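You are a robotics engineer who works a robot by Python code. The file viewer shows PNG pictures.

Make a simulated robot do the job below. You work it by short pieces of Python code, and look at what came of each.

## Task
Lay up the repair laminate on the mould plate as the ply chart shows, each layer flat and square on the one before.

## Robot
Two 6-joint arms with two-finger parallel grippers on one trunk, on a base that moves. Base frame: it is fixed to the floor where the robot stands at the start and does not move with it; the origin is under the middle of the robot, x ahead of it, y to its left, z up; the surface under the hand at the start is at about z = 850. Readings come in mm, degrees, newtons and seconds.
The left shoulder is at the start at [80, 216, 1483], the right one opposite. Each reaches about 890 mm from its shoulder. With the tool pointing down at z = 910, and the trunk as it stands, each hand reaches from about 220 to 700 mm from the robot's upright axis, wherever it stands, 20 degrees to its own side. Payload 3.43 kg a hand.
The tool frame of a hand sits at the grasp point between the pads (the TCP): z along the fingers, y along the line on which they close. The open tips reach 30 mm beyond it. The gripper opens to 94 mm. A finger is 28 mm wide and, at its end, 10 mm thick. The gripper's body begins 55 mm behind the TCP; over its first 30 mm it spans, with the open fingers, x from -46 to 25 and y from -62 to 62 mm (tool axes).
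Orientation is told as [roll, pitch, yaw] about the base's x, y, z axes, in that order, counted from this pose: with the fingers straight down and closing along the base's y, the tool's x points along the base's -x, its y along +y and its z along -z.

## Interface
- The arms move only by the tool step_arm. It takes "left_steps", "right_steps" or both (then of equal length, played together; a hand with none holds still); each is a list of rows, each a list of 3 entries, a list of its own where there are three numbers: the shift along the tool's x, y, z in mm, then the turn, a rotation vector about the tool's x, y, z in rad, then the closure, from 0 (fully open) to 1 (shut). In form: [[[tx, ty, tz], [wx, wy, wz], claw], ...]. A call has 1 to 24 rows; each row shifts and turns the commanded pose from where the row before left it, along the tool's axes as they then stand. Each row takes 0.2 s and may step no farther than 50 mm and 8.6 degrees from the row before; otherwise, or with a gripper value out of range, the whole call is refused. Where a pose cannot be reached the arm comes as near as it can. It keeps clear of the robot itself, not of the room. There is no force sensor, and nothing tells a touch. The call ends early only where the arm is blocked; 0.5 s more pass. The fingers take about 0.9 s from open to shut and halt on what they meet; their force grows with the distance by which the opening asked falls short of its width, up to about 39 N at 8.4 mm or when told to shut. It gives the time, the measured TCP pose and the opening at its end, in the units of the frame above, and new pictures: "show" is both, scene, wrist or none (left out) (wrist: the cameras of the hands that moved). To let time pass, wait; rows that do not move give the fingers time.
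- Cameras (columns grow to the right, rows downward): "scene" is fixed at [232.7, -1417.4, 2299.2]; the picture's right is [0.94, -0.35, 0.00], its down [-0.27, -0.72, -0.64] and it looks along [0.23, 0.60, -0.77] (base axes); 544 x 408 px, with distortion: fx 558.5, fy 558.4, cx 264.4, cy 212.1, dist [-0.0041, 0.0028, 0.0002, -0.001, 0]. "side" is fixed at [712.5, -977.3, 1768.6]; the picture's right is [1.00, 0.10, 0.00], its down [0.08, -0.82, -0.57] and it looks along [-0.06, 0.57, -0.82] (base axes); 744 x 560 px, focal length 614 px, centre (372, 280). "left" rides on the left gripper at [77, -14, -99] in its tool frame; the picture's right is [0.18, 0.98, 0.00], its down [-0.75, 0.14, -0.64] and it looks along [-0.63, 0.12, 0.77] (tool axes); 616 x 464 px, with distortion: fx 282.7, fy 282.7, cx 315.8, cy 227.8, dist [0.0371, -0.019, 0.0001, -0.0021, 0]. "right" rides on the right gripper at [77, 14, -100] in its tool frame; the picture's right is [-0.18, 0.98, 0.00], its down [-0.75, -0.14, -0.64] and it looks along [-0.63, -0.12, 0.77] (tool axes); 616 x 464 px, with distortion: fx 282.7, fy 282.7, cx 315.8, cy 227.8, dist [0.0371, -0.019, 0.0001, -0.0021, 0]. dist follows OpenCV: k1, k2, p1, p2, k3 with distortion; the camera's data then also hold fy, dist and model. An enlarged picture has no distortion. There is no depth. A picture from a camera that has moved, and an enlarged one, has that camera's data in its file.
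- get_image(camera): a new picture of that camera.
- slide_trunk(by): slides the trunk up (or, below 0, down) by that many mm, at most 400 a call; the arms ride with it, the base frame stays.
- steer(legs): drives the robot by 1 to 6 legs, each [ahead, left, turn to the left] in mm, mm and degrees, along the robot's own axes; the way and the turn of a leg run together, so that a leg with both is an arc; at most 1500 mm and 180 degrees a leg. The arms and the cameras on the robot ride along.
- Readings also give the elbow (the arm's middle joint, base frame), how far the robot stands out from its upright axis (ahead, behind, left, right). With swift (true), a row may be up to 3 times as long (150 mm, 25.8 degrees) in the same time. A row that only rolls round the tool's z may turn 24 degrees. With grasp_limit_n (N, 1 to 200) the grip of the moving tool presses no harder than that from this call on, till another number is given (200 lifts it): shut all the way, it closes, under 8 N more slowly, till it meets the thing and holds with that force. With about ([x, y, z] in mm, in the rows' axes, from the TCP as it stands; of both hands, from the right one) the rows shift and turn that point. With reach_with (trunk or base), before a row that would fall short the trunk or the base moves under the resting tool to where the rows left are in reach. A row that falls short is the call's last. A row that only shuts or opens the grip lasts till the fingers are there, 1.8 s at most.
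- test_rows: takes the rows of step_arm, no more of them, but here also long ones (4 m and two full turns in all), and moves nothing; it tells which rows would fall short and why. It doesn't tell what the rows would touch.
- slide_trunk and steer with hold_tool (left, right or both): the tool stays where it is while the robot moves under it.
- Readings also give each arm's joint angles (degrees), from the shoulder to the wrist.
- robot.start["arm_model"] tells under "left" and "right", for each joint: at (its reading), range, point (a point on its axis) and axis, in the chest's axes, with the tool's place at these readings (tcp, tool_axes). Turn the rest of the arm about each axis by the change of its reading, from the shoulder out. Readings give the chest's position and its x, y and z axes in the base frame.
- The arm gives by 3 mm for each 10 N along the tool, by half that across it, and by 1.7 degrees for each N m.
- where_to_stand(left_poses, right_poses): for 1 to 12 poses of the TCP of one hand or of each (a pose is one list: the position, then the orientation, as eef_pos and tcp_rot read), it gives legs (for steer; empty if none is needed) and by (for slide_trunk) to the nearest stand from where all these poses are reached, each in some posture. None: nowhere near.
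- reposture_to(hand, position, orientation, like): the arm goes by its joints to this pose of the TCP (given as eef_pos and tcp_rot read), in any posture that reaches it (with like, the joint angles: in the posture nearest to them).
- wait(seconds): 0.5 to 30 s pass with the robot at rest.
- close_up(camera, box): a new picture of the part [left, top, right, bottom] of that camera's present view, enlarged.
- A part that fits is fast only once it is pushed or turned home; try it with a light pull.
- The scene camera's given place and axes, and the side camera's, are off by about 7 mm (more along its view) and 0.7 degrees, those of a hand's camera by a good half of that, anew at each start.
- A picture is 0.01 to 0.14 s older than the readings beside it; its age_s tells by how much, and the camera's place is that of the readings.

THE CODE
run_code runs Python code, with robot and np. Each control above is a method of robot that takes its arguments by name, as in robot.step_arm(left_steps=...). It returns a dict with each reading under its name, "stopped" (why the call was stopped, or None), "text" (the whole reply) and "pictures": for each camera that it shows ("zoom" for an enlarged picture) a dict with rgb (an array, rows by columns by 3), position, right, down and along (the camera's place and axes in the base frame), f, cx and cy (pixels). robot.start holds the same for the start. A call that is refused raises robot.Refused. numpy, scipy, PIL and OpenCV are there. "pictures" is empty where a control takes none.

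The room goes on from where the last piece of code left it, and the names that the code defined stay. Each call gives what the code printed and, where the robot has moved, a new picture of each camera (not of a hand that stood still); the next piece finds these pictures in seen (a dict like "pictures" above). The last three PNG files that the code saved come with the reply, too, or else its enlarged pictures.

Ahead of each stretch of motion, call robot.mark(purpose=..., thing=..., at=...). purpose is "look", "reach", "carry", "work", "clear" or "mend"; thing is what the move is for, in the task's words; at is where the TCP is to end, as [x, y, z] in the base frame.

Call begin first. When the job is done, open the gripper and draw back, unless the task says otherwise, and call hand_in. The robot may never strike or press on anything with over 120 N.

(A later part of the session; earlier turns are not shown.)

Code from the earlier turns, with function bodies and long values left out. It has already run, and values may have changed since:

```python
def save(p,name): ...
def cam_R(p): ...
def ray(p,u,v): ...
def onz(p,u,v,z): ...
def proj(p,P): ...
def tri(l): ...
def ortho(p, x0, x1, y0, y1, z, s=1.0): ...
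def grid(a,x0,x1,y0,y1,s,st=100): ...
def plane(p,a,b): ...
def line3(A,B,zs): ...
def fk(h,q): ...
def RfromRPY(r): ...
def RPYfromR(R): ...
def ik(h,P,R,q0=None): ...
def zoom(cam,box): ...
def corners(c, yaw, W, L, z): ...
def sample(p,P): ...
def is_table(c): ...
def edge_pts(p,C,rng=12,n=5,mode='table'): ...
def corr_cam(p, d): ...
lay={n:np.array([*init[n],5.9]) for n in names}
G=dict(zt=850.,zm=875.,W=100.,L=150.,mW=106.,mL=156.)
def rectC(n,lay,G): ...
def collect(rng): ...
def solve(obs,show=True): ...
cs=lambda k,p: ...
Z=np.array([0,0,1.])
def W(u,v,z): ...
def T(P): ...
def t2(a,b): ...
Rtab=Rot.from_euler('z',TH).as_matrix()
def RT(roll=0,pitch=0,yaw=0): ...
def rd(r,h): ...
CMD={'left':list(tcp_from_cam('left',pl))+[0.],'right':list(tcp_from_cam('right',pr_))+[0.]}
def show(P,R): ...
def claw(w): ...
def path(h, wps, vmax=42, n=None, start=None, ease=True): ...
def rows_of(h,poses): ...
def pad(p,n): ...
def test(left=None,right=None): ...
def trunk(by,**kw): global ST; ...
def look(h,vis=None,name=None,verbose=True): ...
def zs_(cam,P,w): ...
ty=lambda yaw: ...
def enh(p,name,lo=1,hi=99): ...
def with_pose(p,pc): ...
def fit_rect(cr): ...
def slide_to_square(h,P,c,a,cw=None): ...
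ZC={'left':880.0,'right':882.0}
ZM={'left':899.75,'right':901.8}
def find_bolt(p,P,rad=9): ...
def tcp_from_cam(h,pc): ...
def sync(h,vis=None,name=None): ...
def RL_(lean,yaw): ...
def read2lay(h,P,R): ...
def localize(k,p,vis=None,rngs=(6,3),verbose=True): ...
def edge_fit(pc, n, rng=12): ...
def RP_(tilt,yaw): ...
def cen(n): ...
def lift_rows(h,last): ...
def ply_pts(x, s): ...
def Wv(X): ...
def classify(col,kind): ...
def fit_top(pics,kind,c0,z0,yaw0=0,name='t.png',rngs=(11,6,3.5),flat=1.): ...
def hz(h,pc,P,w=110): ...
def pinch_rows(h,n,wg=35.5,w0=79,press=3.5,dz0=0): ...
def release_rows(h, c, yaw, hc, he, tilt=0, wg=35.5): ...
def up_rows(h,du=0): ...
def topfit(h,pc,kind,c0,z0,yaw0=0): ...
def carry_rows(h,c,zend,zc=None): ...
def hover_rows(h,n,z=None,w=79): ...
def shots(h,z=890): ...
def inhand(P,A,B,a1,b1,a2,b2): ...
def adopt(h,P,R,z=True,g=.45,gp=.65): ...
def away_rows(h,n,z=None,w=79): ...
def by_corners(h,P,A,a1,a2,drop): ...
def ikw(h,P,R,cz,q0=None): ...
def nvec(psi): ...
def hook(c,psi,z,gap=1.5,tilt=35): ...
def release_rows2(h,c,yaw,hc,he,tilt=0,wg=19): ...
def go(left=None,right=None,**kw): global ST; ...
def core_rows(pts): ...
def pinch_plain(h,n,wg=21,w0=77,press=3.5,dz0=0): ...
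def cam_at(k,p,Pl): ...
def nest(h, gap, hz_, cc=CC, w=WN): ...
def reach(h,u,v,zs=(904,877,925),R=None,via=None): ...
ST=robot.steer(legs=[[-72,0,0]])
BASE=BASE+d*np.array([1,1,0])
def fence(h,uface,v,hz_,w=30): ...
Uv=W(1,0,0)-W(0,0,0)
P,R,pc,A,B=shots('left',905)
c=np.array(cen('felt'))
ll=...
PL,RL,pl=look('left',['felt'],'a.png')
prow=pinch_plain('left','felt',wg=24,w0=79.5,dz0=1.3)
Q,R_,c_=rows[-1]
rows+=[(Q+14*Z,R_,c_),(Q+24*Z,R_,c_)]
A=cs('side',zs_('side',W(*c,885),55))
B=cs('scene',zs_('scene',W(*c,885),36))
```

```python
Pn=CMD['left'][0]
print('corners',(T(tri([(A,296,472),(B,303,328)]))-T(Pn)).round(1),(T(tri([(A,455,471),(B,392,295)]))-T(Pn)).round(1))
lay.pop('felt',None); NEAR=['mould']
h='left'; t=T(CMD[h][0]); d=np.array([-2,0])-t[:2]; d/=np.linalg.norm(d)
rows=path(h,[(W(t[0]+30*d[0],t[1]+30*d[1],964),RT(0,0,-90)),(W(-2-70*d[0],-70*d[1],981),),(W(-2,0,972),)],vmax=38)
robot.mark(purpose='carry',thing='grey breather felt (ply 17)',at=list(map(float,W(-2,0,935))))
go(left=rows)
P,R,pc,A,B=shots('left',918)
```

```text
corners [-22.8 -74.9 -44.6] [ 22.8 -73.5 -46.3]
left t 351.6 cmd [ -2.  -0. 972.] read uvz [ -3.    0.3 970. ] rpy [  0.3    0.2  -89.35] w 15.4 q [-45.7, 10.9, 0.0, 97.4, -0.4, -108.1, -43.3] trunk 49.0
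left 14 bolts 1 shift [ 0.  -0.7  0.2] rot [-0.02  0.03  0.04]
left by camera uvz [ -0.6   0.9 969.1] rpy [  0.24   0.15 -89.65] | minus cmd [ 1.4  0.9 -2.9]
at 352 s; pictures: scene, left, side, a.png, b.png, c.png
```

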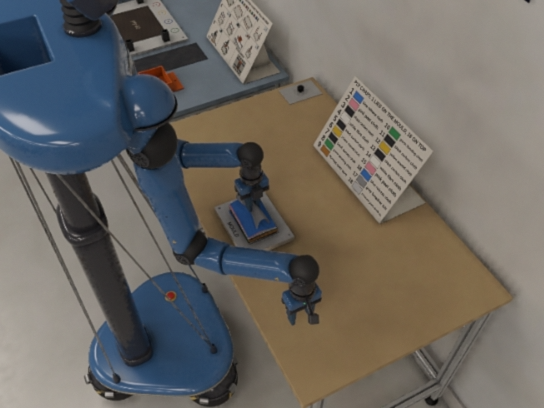

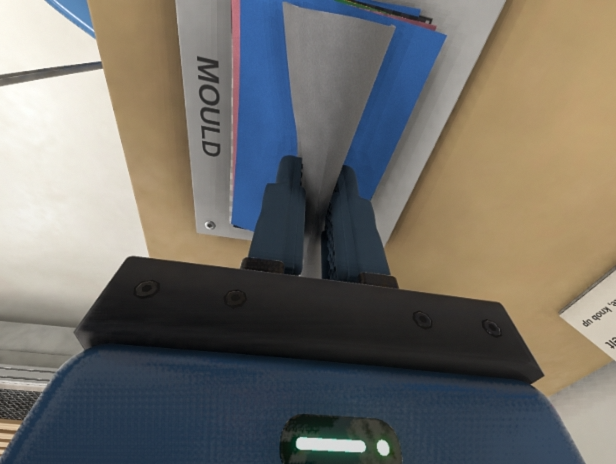

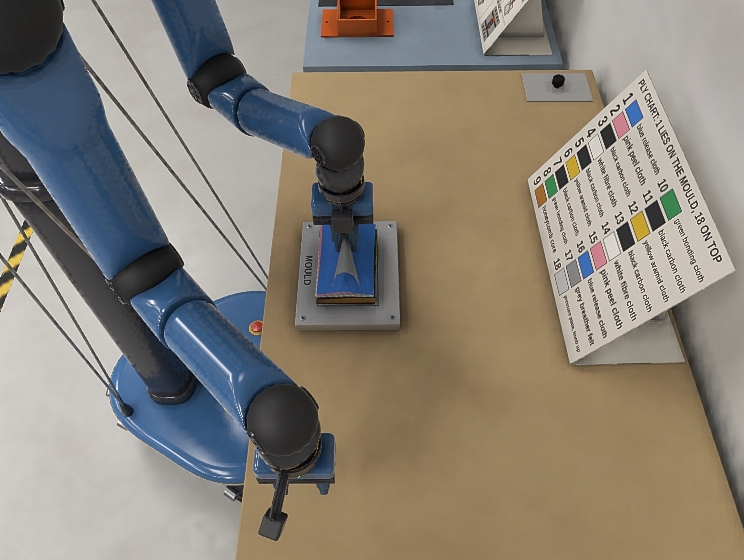

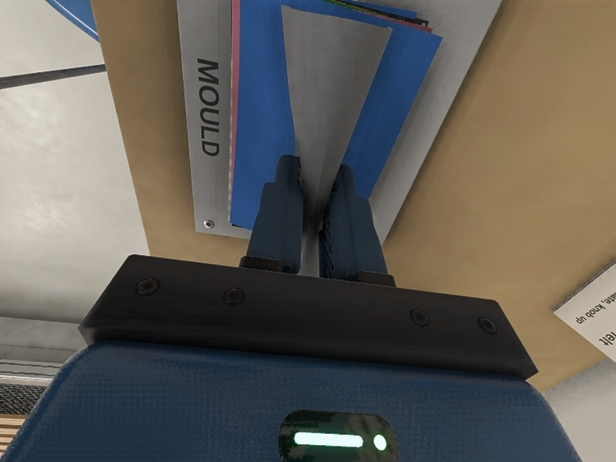

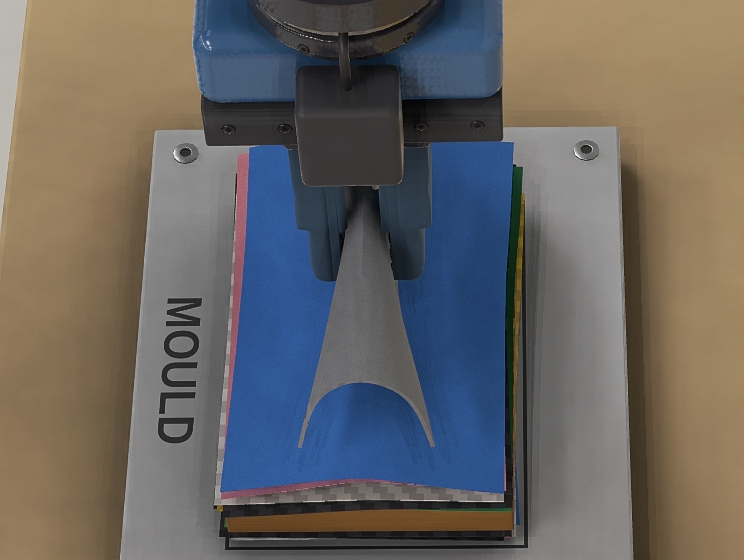

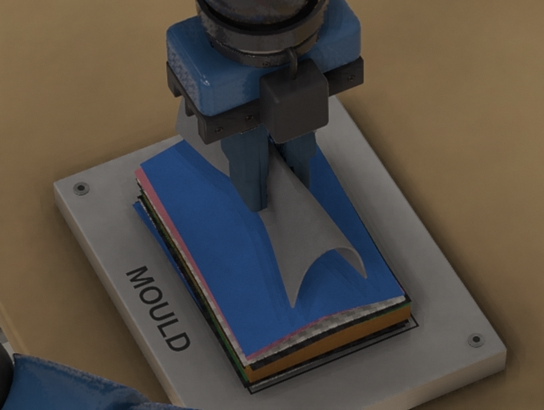

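```python
ya=inhand(P,A,B,(299,449),(293,309),(435,447),(367,279))
vv=by_corners('left',P,A,(299,449),(435,447),45)
adopt('left',P,R)
z0=ZM['left']; tilt=-2; Ry=RP_(tilt,-90-.5-.4*ya)
rows=[(W(-2+32*np.sin(np.radians(tilt)),.3,z0+z),Ry,claw(w)) for z,w in ((60,16),(53,21),(50,28),(47.5,36),(45,46),(43,57),(41.5,68),(39.5,79),(37.5,88),(36,90),(35.3,90))]
robot.mark(purpose='carry',thing='grey breather felt (ply 17)',at=list(map(float,rows[-1][0])))
go(left=rows)
save(zoom('left',[0,0,616,464]),'a.png'); A=cs('side',zs_('side',W(0,0,908),75)); save(A,'b.png'); B=cs('scene',zs_('scene',W(0,0,908),48)); save(B,'c.png')
```

```text
[-23.3 -75.  -45.4] [ 22.5 -74.5 -45.6] yaw in hand -0.3
corners [-23.8 -74.3 924.1] [ 21.9 -73.9 924.1] -> centre v -1.4 yaw in hand -0.3
left t 354.4 cmd [ -3.1   0.3 935. ] read uvz [ -5.    0.8 935.1] rpy [  2.     0.2  -89.75] w 93.1 q [-46.5, 9.1, 0.0, 93.6, -1.7, -101.5, -43.2] trunk 49.0
at 354 s; pictures: scene, left, side, a.png, b.png, c.png
```

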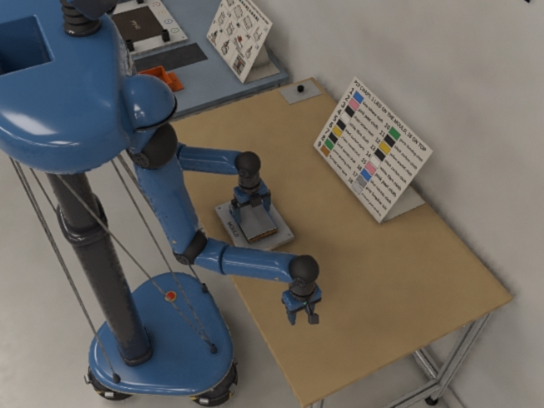

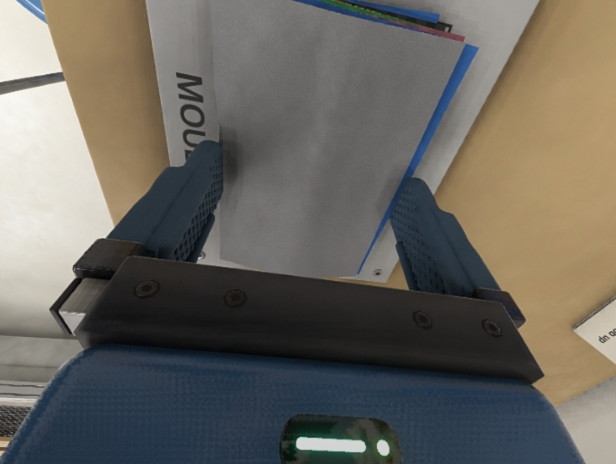

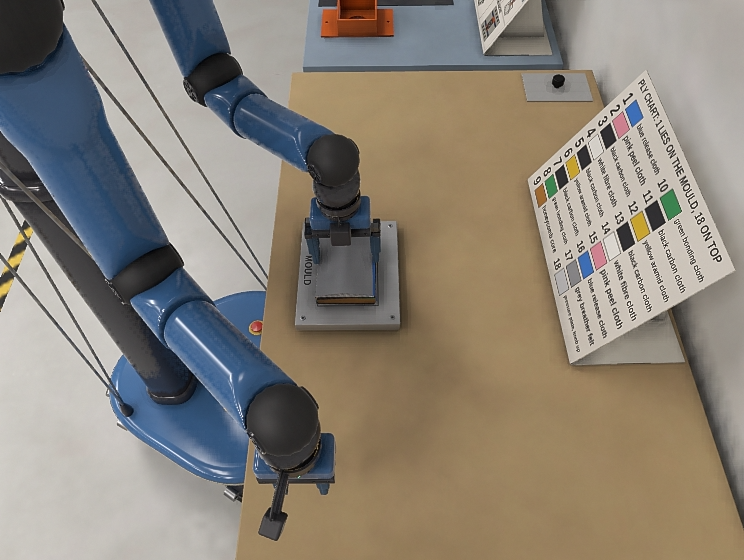

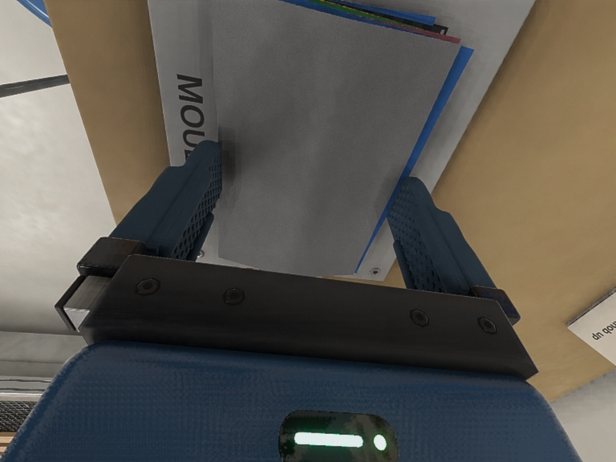

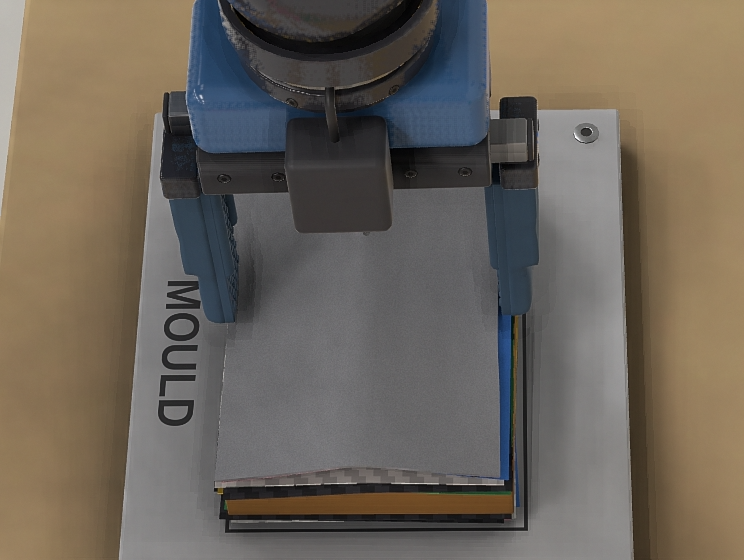

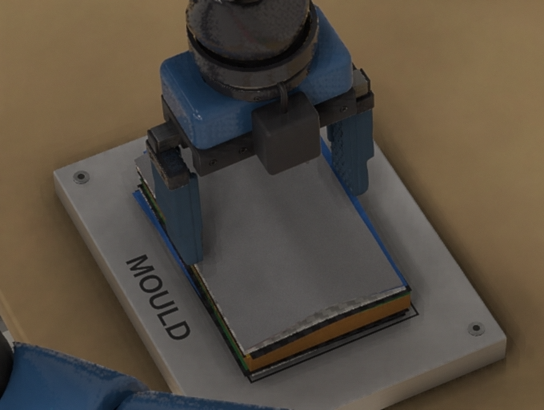

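```python
Q,R_,c_=CMD['left']; t=T(Q); Ry=RT(0,0,-90)
rows=[(Q+4*Z,R_,c_),(Q+14*Z,R_,c_),(W(t[0]+4,t[1]+6,t[2]+32),Ry,claw(88)),(W(t[0]+16,t[1]+26,t[2]+46),Ry,claw(80)),(W(t[0]+24,t[1]+40,t[2]+51),Ry,claw(72))]
robot.mark(purpose='clear',thing='grey breather felt (ply 17)',at=list(map(float,rows[-1][0])))
go(left=rows)
P,R,pc=look('left',NEAR)
save(hz('left',pc,W(0,10,900),130),'a.png'); A=cs('side',zs_('side',W(0,0,895),62)); save(A,'b.png'); B=cs('scene',zs_('scene',W(0,0,895),38)); save(B,'c.png')
```

```text
left t 355.9 cmd [ 20.9  40.3 986. ] read uvz [ 19.5  40.2 988.1] rpy [  0.     0.1  -89.75] w 72.1 q [-39.5, 10.0, 0.0, 101.8, -0.2, -111.8, -49.9] trunk 49.0
left 17 bolts 2 shift [ 0.1 -2.2  0.7] rot [-0.04  0.02 -0.04]
left by camera uvz [ 21.8  39.  986.7] rpy [  0.12   0.1  -90.18] | minus cmd [ 0.9 -1.3  0.7]
at 356 s; pictures: scene, left, side, a.png, b.png, c.png
```

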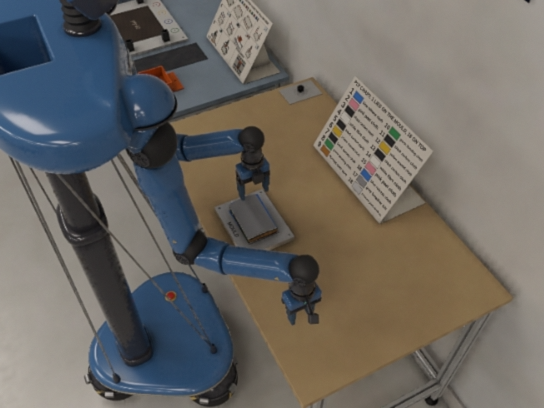

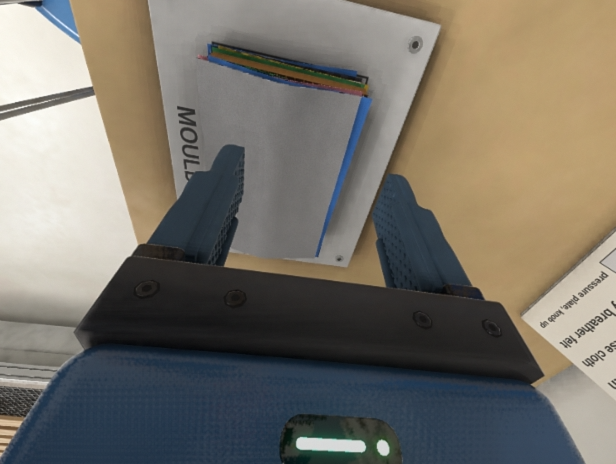

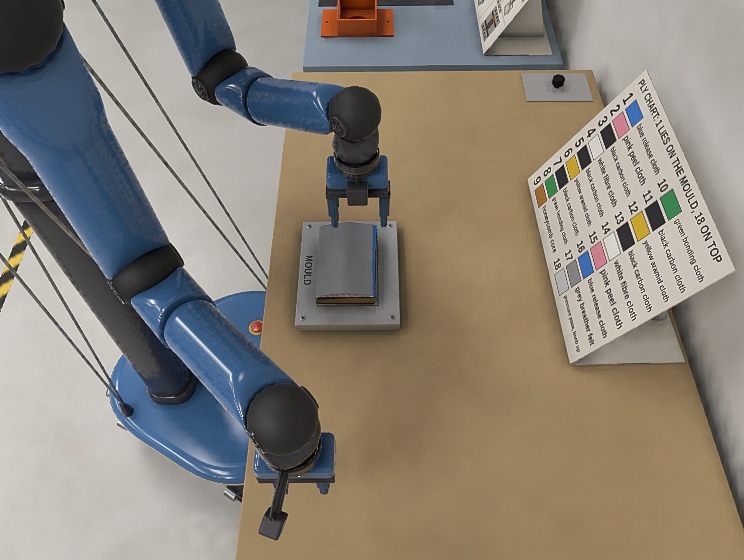

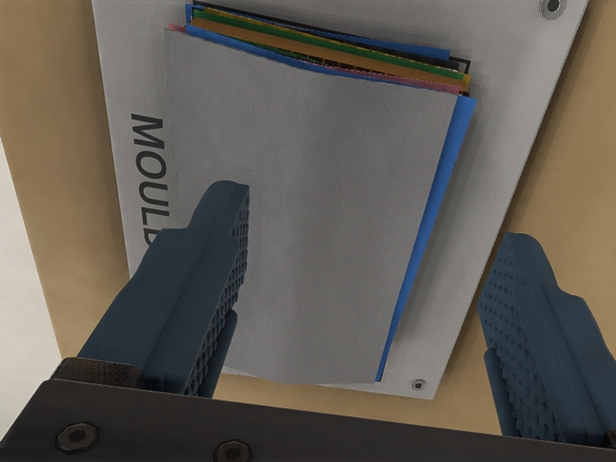

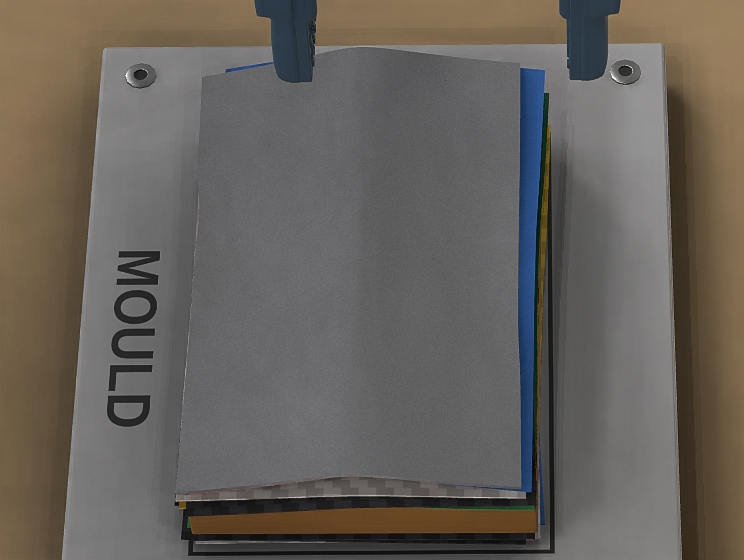

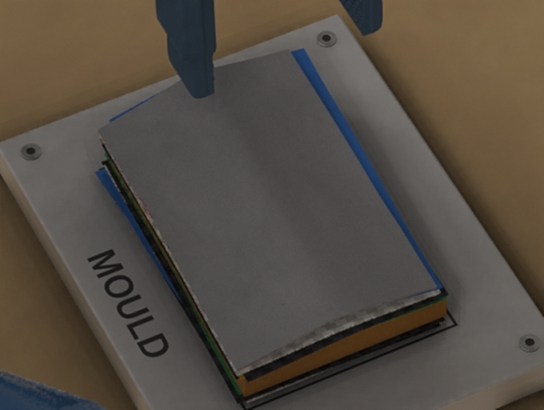

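```python
H=hz('left',pc,W(0,10,900),130)
for n,obs in (('felt nl',[(A,202,78),(B,97,130),(H,167,30)]),('felt fl',[(A,520,63),(B,290,51),(H,458,95)]),('felt nr',[(A,176,492),(B,237,375)]),('felt fr',[(A,521,486),(B,433,289),(H,375,381)]),('blue fl',[(A,545,69),(B,303,48),(H,476,98)]),('blue nl',[(A,225,69),(B,110,120),(H,186,24)]),('blue fr',[(A,532,491),(B,443,288),(H,381,381)])):
    print(n,T(tri(obs)).round(1))
print('green fl',T(onz(A,549,94,895)).round(1),'pink nl',T(onz(H,166,26,897)).round(1),'pink fl',T(onz(H,461,88,900)).round(1))
print('white nr',T(onz(A,175,501,893)).round(1),'core nr',T(onz(A,187,516,889.5)).round(1),'core fr',T(onz(A,537,510,889.5)).round(1), 'blk7 nr',T(onz(A,181,539,871)).round(1))
```

```text
felt nl [-53.4  74.3 899.8]
felt fl [ 44.   74.1 905.3]
felt nr [-54.8 -73.8 892.2]
felt fr [ 43.3 -74.2 896.2]
blue fl [ 51.1  74.  903.1]
blue nl [-46.4  77.  900.6]
blue fr [ 47.  -75.  895.1]
green fl [ 52.6  70.8 895. ] pink nl [-53.8  74.5 897. ] pink fl [ 45.4  75.4 900. ]
white nr [-55.  -76.2 893. ] core nr [-51.7 -79.  889.5] core fr [ 48.1 -77.8 889.5] blk7 nr [-55.2 -75.  871. ]
at 356 s; pictures: 842_zoom.png
```

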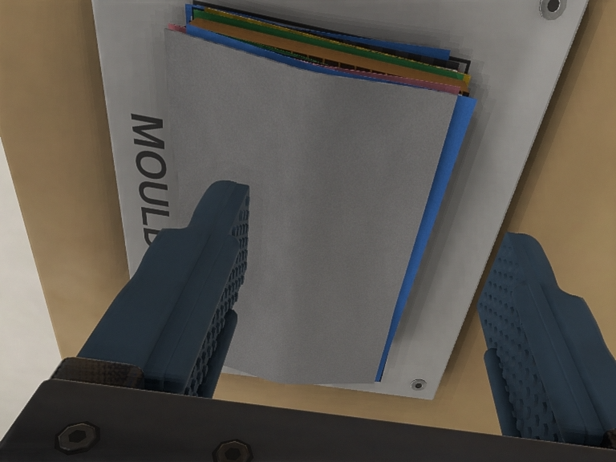

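```python
adopt('left',P,R)
def fence2(h,uface,v,hz_,w=76,lean=0):
    # both fingers' narrow sides face the stack's long side
    s=1 if h=='left' else -1
    R_=RP_(s*lean,-180 if h=='left' else 0); a=np.radians(lean)
    return (W(uface+s*(14*np.cos(a)+22*np.sin(a)),v,ZM[h]+hz_),R_,claw(w))
for lean in (0,2,4,6):
    rr=path('right',[(W(-85,-150,975),RT(0,0,30),claw(70)),fence2('right',-68,-15,48,lean=lean),fence2('right',-63,0,17,lean=lean)],vmax=45)
    ll=path('left',[(W(66,34,978),RT(0,0,-140),claw(76)),fence2('left',66,6,50,lean=lean),fence2('left',61,3,17,lean=lean)],n=len(rr))
    r2=[fence2('right',u,0,17,lean=lean) for u in (-58,-54,-51.5)]; l2=[fence2('left',u,3,17,lean=lean) for u in (56,52,49)]
    print(lean,len(rr),end=' '); test(left=ll+l2,right=rr+r2)
```

```text
0 17 every row is in reach
2 17 every row is in reach
4 17 every row is in reach
6 17 every row is in reach
at 356 s; pictures: scene, side
```

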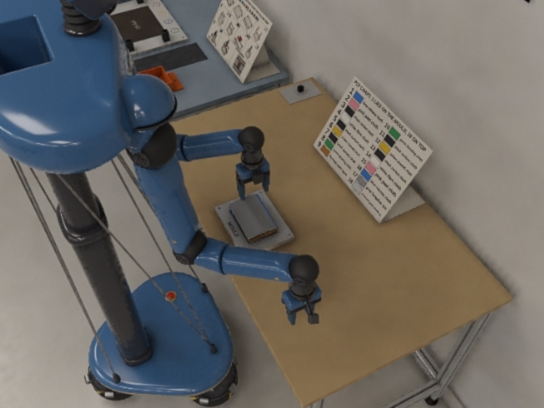

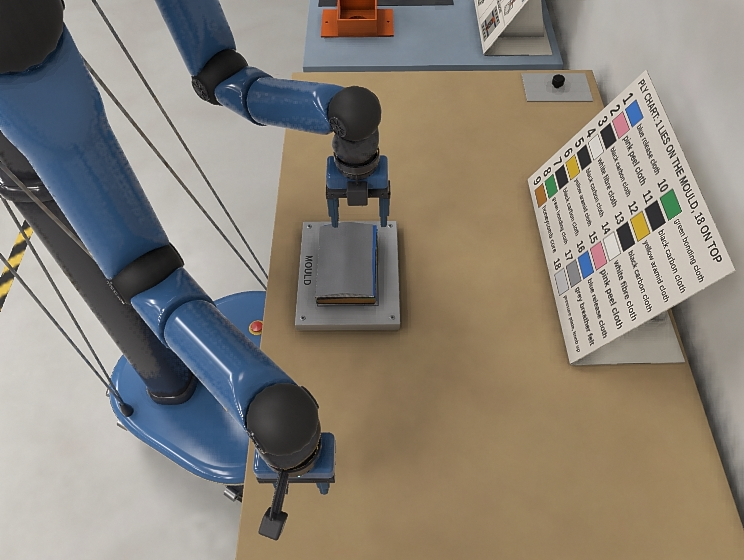

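```python
lean=2
rr=path('right',[(W(-85,-150,975),RT(0,0,30),claw(70)),fence2('right',-68,-15,48,lean=lean),fence2('right',-64,0,17,lean=lean)],vmax=45)
ll=path('left',[(W(66,34,978),RT(0,0,-140),claw(76)),fence2('left',66,6,50,lean=lean),fence2('left',61,3,17,lean=lean)],n=len(rr))
robot.mark(purpose='mend',thing='plies 10 to 17: square them on the core',at=list(map(float,fence2('left',49,3,17)[0])))
go(left=ll,right=rr)
PL,RL,pl=look('left',NEAR,'a.png'); PR,RR_,pr=look('right',NEAR,'b.png')
Ac=cs('side',zs_('side',W(0,0,895),80)); save(Ac,'c.png')
```

```text
left t 359.9 cmd [ 75.8   3.  916.8] read uvz [ 73.5   5.3 916.8] rpy [   0.1    -2.   -179.55] w 75.0 q [-37.9, 19.9, 0.0, 75.1, 1.4, -96.4, -141.0] trunk 49.0
right t 359.9 cmd [-78.8   0.  918.8] read uvz [-84.1   2.9 919.8] rpy [-0.2  -1.8   0.45] w 75.3 q [-33.3, -17.4, 0.0, 117.8, -1.2, -98.9, 32.2] trunk 49.0
left 13 bolts 2 shift [-1.1 -1.9  0.4] rot [-0.1   0.1  -0.07]
left by camera uvz [ 75.2   3.2 915.5] rpy [   0.21   -2.1  -179.92] | minus cmd [-0.6  0.2 -1.2]
right 14 bolts 2 shift [-1.3 -0.1 -0.2] rot [-0.02 -0.07  0.09]
right by camera uvz [-82.5   2.8 919.3] rpy [-0.16 -1.83  0.19] | minus cmd [-3.8  2.8  0.5]
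at 360 s; pictures: scene, right, left, side, a.png, b.png, c.png
```

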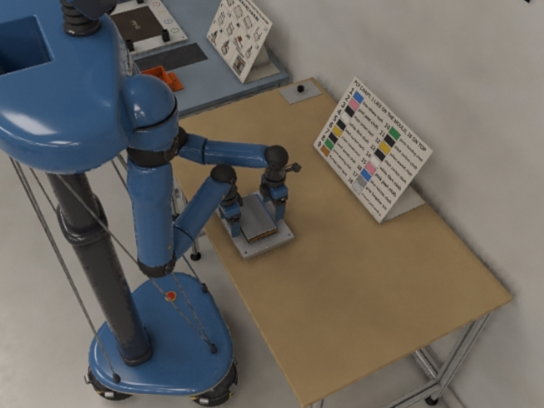

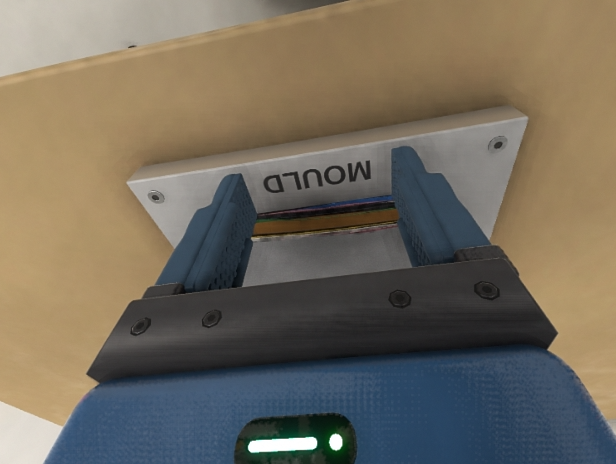

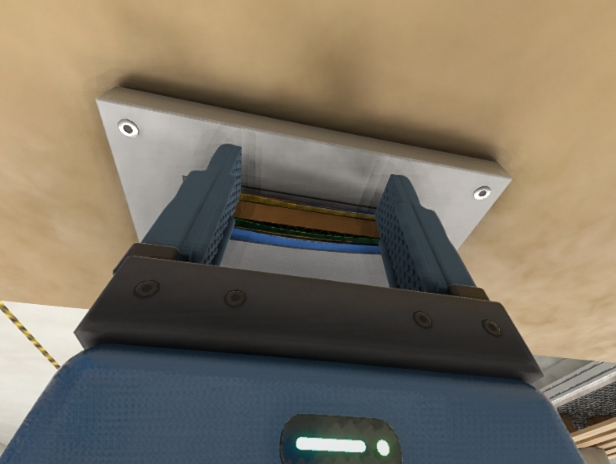

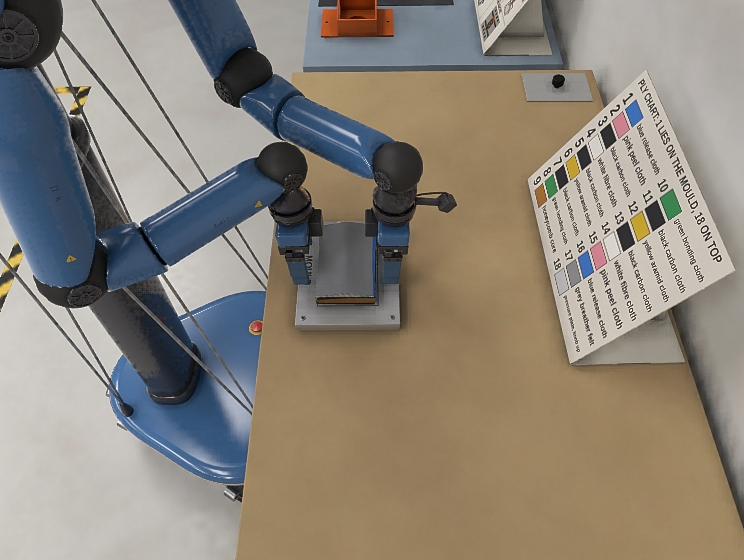

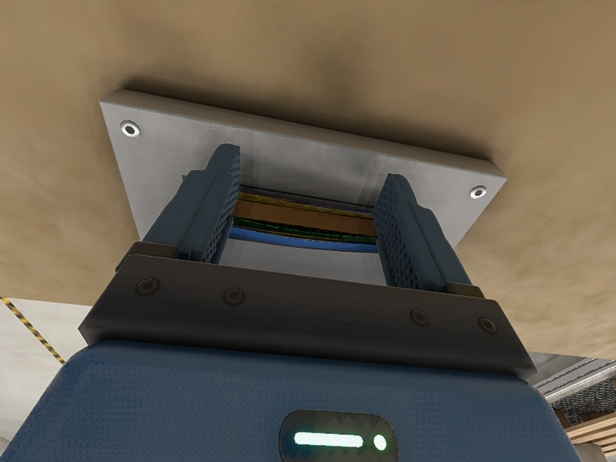

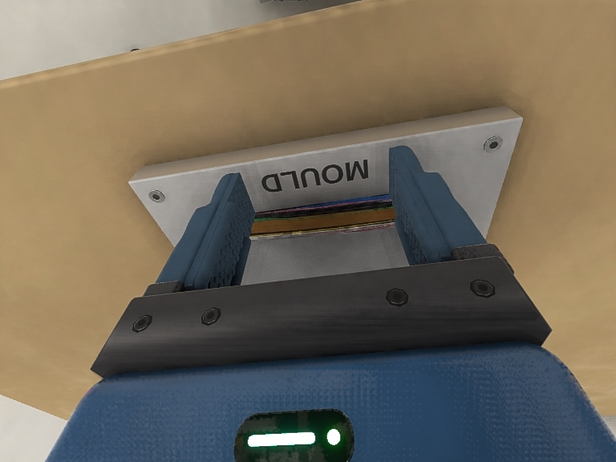

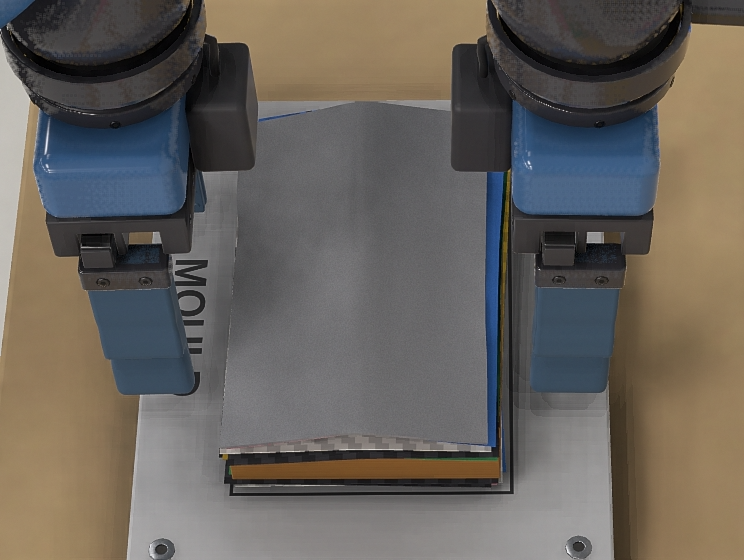

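```python
fl=T(onz(Ac,531.5,360,893)); fr=T(onz(Ac,191.5,360,893)); print(fl.round(1),fr.round(1))
dl=fl[0]-49.3; dr=-51.8-fr[0]; print(dl,dr)
fs=(.35,.6,.8,.92,1,1)
l2=[(CMD['left'][0]-f*dl*Uv,CMD['left'][1],CMD['left'][2]) for f in (.4,.7,.9,.97,1,1)]
r2=[(CMD['right'][0]+f*(dr-.7)*Uv,CMD['right'][1],CMD['right'][2]) for f in fs]
go(left=l2,right=r2)
Ac=cs('side',zs_('side',W(0,0,895),70)); save(Ac,'c.png')
print(T(onz(Ac,500,360,893)).round(1))
```

```text
[ 60.2 -35.1 893. ] [-67.6 -34.1 893. ]
10.938208534732574 15.79481672476571
left t 361.4 cmd [ 64.8   3.  916.8] read uvz [ 63.5   4.  918.8] rpy [   0.1    -2.   -179.35] w 75.0 q [-38.8, 18.4, 0.0, 77.6, 1.3, -97.3, -140.1] trunk 49.0
right t 361.4 cmd [-63.7  -0.  918.8] read uvz [-64.5   1.6 917.8] rpy [-0.2  -1.6   0.45] w 75.3 q [-30.9, -15.1, 0.0, 115.7, -1.0, -99.2, 29.8] trunk 49.0
[ 42.4 -31.5 893. ]
at 361 s; pictures: scene, right, left, side, c.png
```

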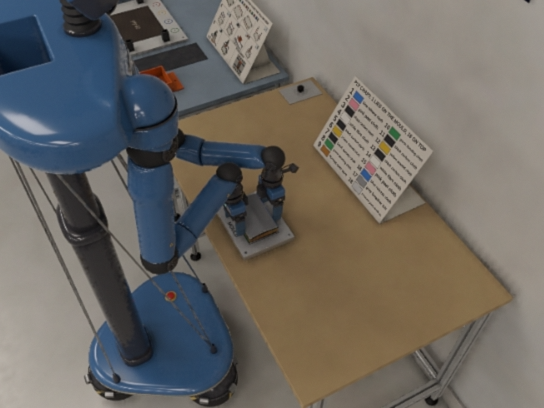

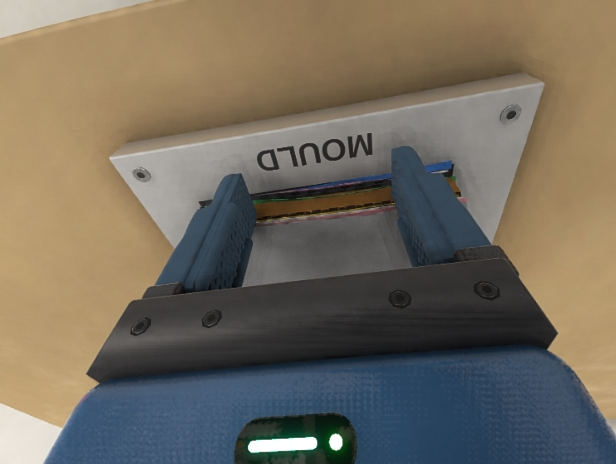

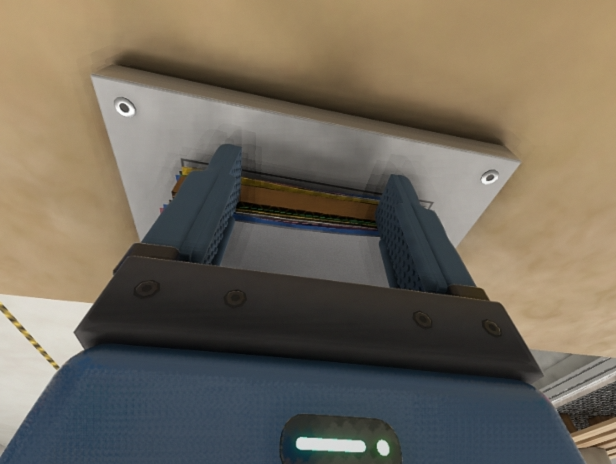

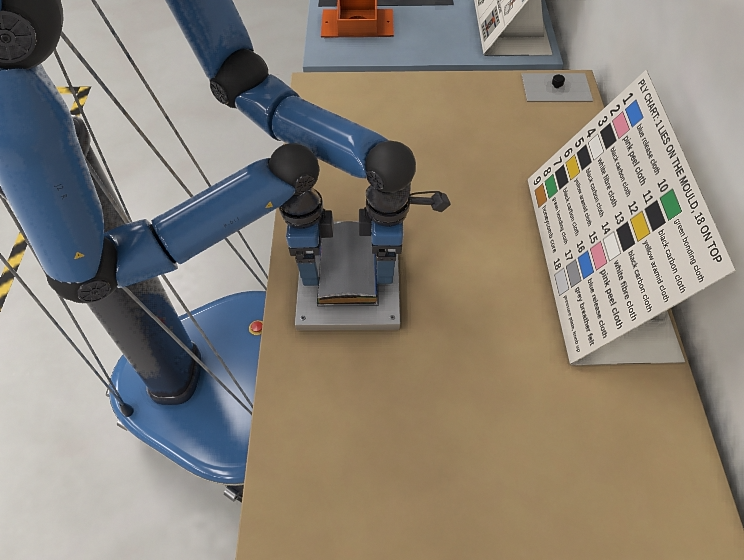

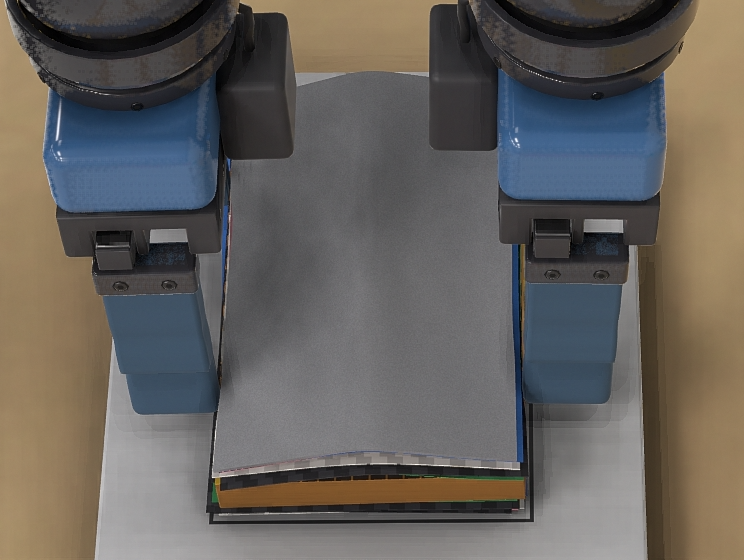

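```python
Ap=cs('side',zs_('side',W(472,533,858),48)); save(Ap,'a.png'); Bp=cs('scene',zs_('scene',W(472,533,858),30)); save(Bp,'b.png')
print(ST['text'])
print(robot.start['arm_model']['left'])
```

```text
time_s: 361.4
left_eef_pos: [659.6, -324.9, 918.8]
left_tcp_rot: [0.1, -2.0, -173.5]
left_gripper_width: 75.0
left_joint angles: [-38.8, 18.4, 0.0, 77.6, 1.3, -97.3, -140.1]
left_elbow: [399.2, -148.5, 1127.7]
right_eef_pos: [532.5, -340.3, 917.8]
right_tcp_rot: [-0.2, -1.6, 6.3]
right_gripper_width: 75.3
right_joint angles: [-30.9, -15.1, 0.0, 115.7, -1.0, -99.2, 29.8]
right_elbow: [268.9, -528.8, 1098.6]
left joints allow a turn about the tool's z of: [30.0, -310.0]
right joints allow a turn about the tool's z of: [140.0, -200.0]
trunk travel left (down, up): [-791.0, 49.0]
robot x, y, heading: [215.9, -287.9, 5.4]
stands out: [547.0, 374.0, 350.0, 359.0]
chest position: [214.8, -288.5, 1460.3]
chest axes: [[0.9954, 0.0963, 0.0], [-0.0963, 0.9954, 0.0], [0.0, 0.0, 1.0]]
{'at': [-19.03, 25.73, 0.0, 89.54, 0.0, -115.17, 19.03], 'range': [[-107.0, 107.0], [-66.0, 124.0], [0.0, 0.0], [2.0, 147.0], [-164.0, 164.0], [-115.0, 115.0], [-172.0, 172.0]], 'point': [[79.6, 215.7, 102.1], [79.6, 215.7, 0.2], [124.3, 200.3, -97.7], [260.0, 153.5, -310.2], [361.8, 118.4, -300.2], [546.4, 54.7, -208.0], [546.5, 54.7, -278.0]], 'axis': [[-0.0002, 0.0001, 1.0], [-0.3261, -0.9453, 0.0], [0.0, 0.0, 0.0], [-0.3261, -0.9453, 0.0], [-0.8547, 0.2949, -0.4272], [-0.3261, -0.9453, -0.0001], [-0.002, 0.0006, 1.0]], 'slides': [False, False, False, False, False, False, False], 'tcp': [546.8, 54.6, -413.0], 'tool_axes': [[-1.0, 0.0, -0.002], [0.0, 1.0, -0.0006], [0.002, -0.0006, -1.0]]}
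at 361 s; pictures: a.png, b.png
```

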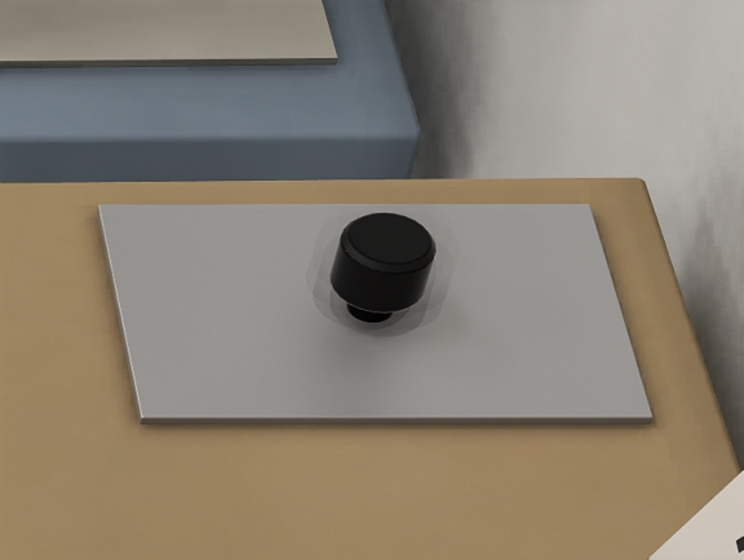

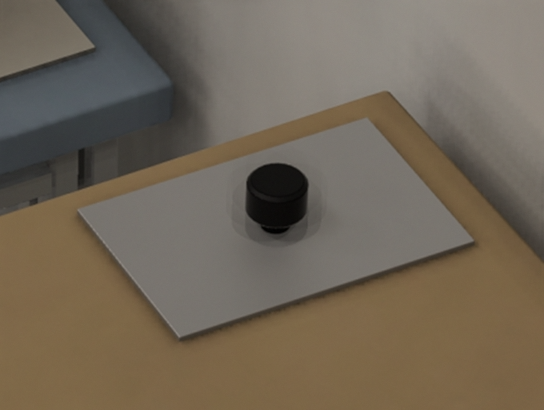

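```python
Cs=[]
for a,b in (((99,205),(78,211)),((589,204),(367,118)),((652,417),(474,239)),((141,418),(181,335))):
    print(T(tri([(Ap,*a),(Bp,*b)])).round(1),T(onz(Ap,*a,850)).round(1),T(onz(Bp,*b,850)).round(1)); Cs.append(T(onz(Ap,*a,850)))
Cs=np.array(Cs); pcn=Cs.mean(0); print('centre',pcn.round(1),'yaw',np.degrees(np.arctan2(*((Cs[1]-Cs[0]+Cs[2]-Cs[3])[[1,0]]))).round(2))
for z in (850,857,860,872,875,878,880):
    print(z,proj(Ap,W(pcn[0],pcn[1],z))[0].round(1),proj(Bp,W(pcn[0],pcn[1],z))[0].round(1))
print('scale px/mm',(proj(Ap,W(pcn[0]+1,pcn[1],870))[0]-proj(Ap,W(pcn[0],pcn[1],870))[0]).round(2),(proj(Ap,W(pcn[0],pcn[1]+1,870))[0]-proj(Ap,W(pcn[0],pcn[1],870))[0]).round(2))
print('bench corner',T(onz(Ap,644,178,847)).round(1))
```

```text
[398.5 582.6 850.4] [398.9 583.5 850. ] [398.6 582.7 850. ]
[548.3 581.7 850.1] [548.4 581.9 850. ] [548.4 581.8 850. ]
[548.2 484.7 848.6] [547.  482.3 850. ] [547.6 483.7 850. ]
[396.8 481.9 852.4] [397.2 483.8 850. ] [398.9 485.4 850. ]
centre [472.9 532.9 850. ] yaw -0.6
850 [369.6 308.9] [275.3 225.5]
857 [375.1 289.5] [276.  213.1]
860 [377.6 281.1] [276.3 207.7]
872 [387.3 247.4] [277.4 186.1]
875 [389.7 238.9] [277.7 180.7]
878 [392.2 230.3] [278.  175.3]
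880 [393.8 224.6] [278.2 171.6]
scale px/mm [ 3.37 -0.03] [-0.59 -2.14]
bench corner [569.5 598.3 847. ]
at 361 s; pictures: none, as the robot has not moved
```

```python
TL=35; sa,ca=np.sin(np.radians(TL)),np.cos(np.radians(TL))
Rg=RT(0,-TL,0); Rp=RT(0,-TL,-89.6)
print((Rtab.T@Rg)[:,2].round(2),(Rtab.T@Rp)[:,2].round(2))
Pg=W(473-20*sa,533,869.5+20*ca+3)
B_=BASE.copy(); print(T(BASE))
BASE=B_+W(72,65,0)-W(0,0,0)
for cz in (1380,1360,1345,1330):
    print(cz,ikw('left',Pg,Rg,cz,np.array([14,50,0,30,0,-30,-14.])),ikw('left',W(0,20*sa,940),Rp,cz,np.array([-45,10,0,100,30,-90,-44.])),ikw('left',W(0,20*sa,975),Rp,cz,np.array([-45,10,0,100,30,-90,-44.])))
BASE=B_
l0=[(CMD['left'][0]+d*Uv+dz*Z,CMD['left'][1],CMD['left'][2]) for d,dz in ((3,0),(10,3))]
r0=[(CMD['right'][0]-d*Uv+dz*Z,CMD['right'][1],CMD['right'][2]) for d,dz in ((3,0),(10,3))]
ll=l0+path('left',[(W(100,35,975),RT(0,0,-165),claw(76)),(W(215,270,1025),RT(0,-15,-80),claw(68)),(W(328,462,1058),Rg,claw(62))],start=l0[-1],vmax=48)
rr=r0+path('right',[(W(-88,-35,972),RT(0,0,0),claw(76)),(W(-60,-250,1010),RT(0,-15,0),claw(76)),(W(0,-480,1075),RT(0,-35,0),claw(76))],start=r0[-1],n=len(ll)-2)
print(len(ll)); test(left=ll[:24],right=rr[:24])
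```

```text
[ 0.57 -0.   -0.82] [ 0.   -0.57 -0.82]
[-374.79702214   82.76199923    0.        ]
1380 (array([ 17.,  46.,   0.,  32.,  13., -45., -23.]), np.float64(0.0), array([  53.,  446., 1157.])) (array([-46.,  -3.,   0., 117.,  23., -87., -39.]), np.float64(0.0), array([-211.,  351., 1016.])) (array([-46.,  -1.,   0., 121.,  23., -93., -36.]), np.float64(0.0), array([-203.,  342., 1017.]))
1360 (array([ 17.,  44.,   0.,  40.,  12., -51., -22.]), np.float64(0.0), array([  45.,  443., 1126.])) (array([-46.,  -2.,   0., 119.,  23., -90., -37.]), np.float64(0.0), array([-207.,  347.,  997.])) (array([-46.,   0.,   0., 124.,  23., -96., -35.]), np.float64(0.0), array([-197.,  336.,  998.]))
1345 (array([ 17.,  43.,   0.,  44.,  12., -54., -21.]), np.float64(0.0), array([  41.,  442., 1107.])) (array([-46.,  -1.,   0., 121.,  23., -93., -36.]), np.float64(0.0), array([-203.,  342.,  982.])) (array([-46.,   1.,   0., 125.,  23., -99., -34.]), np.float64(0.0), array([-191.,  330.,  984.]))
1330 (array([ 17.,  43.,   0.,  48.,  11., -57., -20.]), np.float64(0.0), array([  39.,  442., 1089.])) (array([-46.,  -0.,   0., 123.,  23., -95., -35.]), np.float64(0.0), array([-198.,  338.,  968.])) (array([ -46.,    3.,    0.,  127.,   24., -101.,  -33.]), np.float64(0.0), array([-186.,  324.,  970.]))
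33
right hand would fall short: row 18, 19, 20, 21, 22, 23, 24 (row 18: the arm would meet the robot's body; short by 19.0 mm and 1.0 degrees; another posture of the arm reaches the last pose; with reach_with the robot looks for a place from which the rows are in reach)
at 361 s; pictures: scene, side
```

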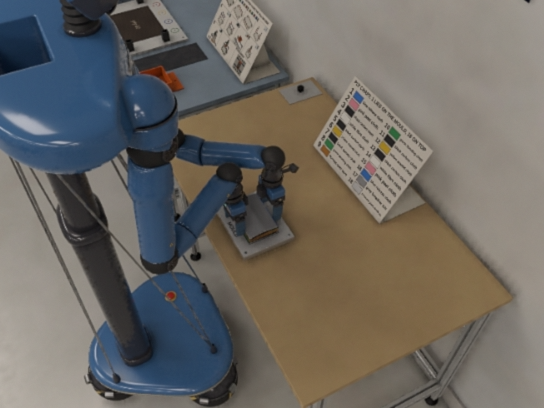

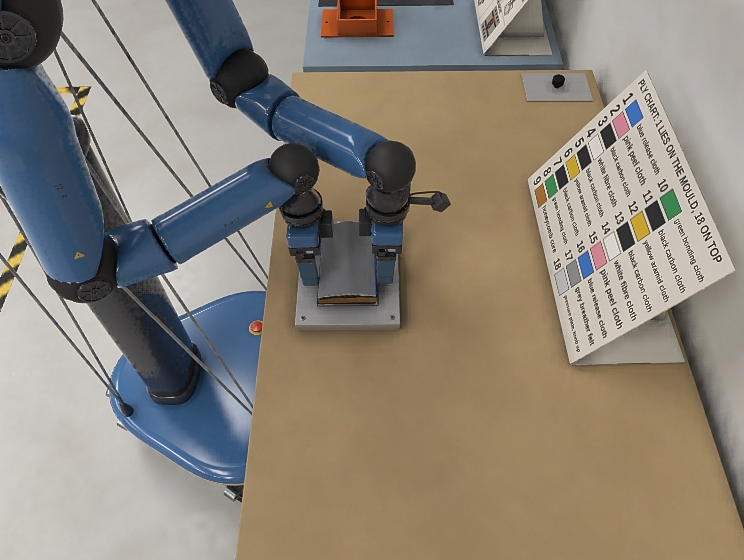

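```python
ll=l0+path('left',[(W(100,35,975),RT(0,0,-166),claw(76)),(W(205,260,1020),RT(0,-12,-105),claw(68)),(W(295,440,1055),RT(0,-28,-40),claw(62))],start=l0[-1],n=22)
rr=r0+path('right',[(W(-86,-35,972),RT(0,0,0),claw(76)),(W(-10,-250,1005),RT(0,-10,0),claw(76)),(W(70,-480,1055),RT(0,-28,0),claw(76))],start=r0[-1],n=20)
for h,p in (('left',ll),('right',rr)):
    rw=rows_of(h,p); print(h,max(np.linalg.norm(r[0]) for r in rw).round(1),np.degrees(max(np.linalg.norm(r[1]) for r in rw)).round(2))
robot.mark(purpose='reach',thing='pressure plate (layer 18)',at=list(map(float,Pg)))
go(left=ll,right=rr)
print(T(np.array(ST['right_elbow'])).round(),T(np.array(ST['left_elbow'])).round())
A=cs('side',zs_('side',W(0,0,895),62)); save(A,'b.png'); B=cs('scene',zs_('scene',W(0,0,895),38)); save(B,'c.png')
```

```text
left 31.7 7.04
right 30.5 2.21
left t 366.7 cmd [ 295.  440. 1055.] read uvz [ 288.7  444.2 1056.8] rpy [ -0.   -28.   -39.55] w 62.0 q [22.2, 33.9, 0.0, 73.2, 24.3, -92.5, -57.2] trunk 49.0
right t 366.7 cmd [  70. -480. 1055.] read uvz [  73.6 -476.6 1054.5] rpy [  0.1  -28.1    0.35] w 75.3 q [51.5, 17.0, 0.0, 99.9, 22.1, -98.2, -45.2] trunk 49.0
[-209. -241. 1122.] [ -81.  387. 1181.]
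at 367 s; pictures: scene, right, left, side, b.png, c.png
```

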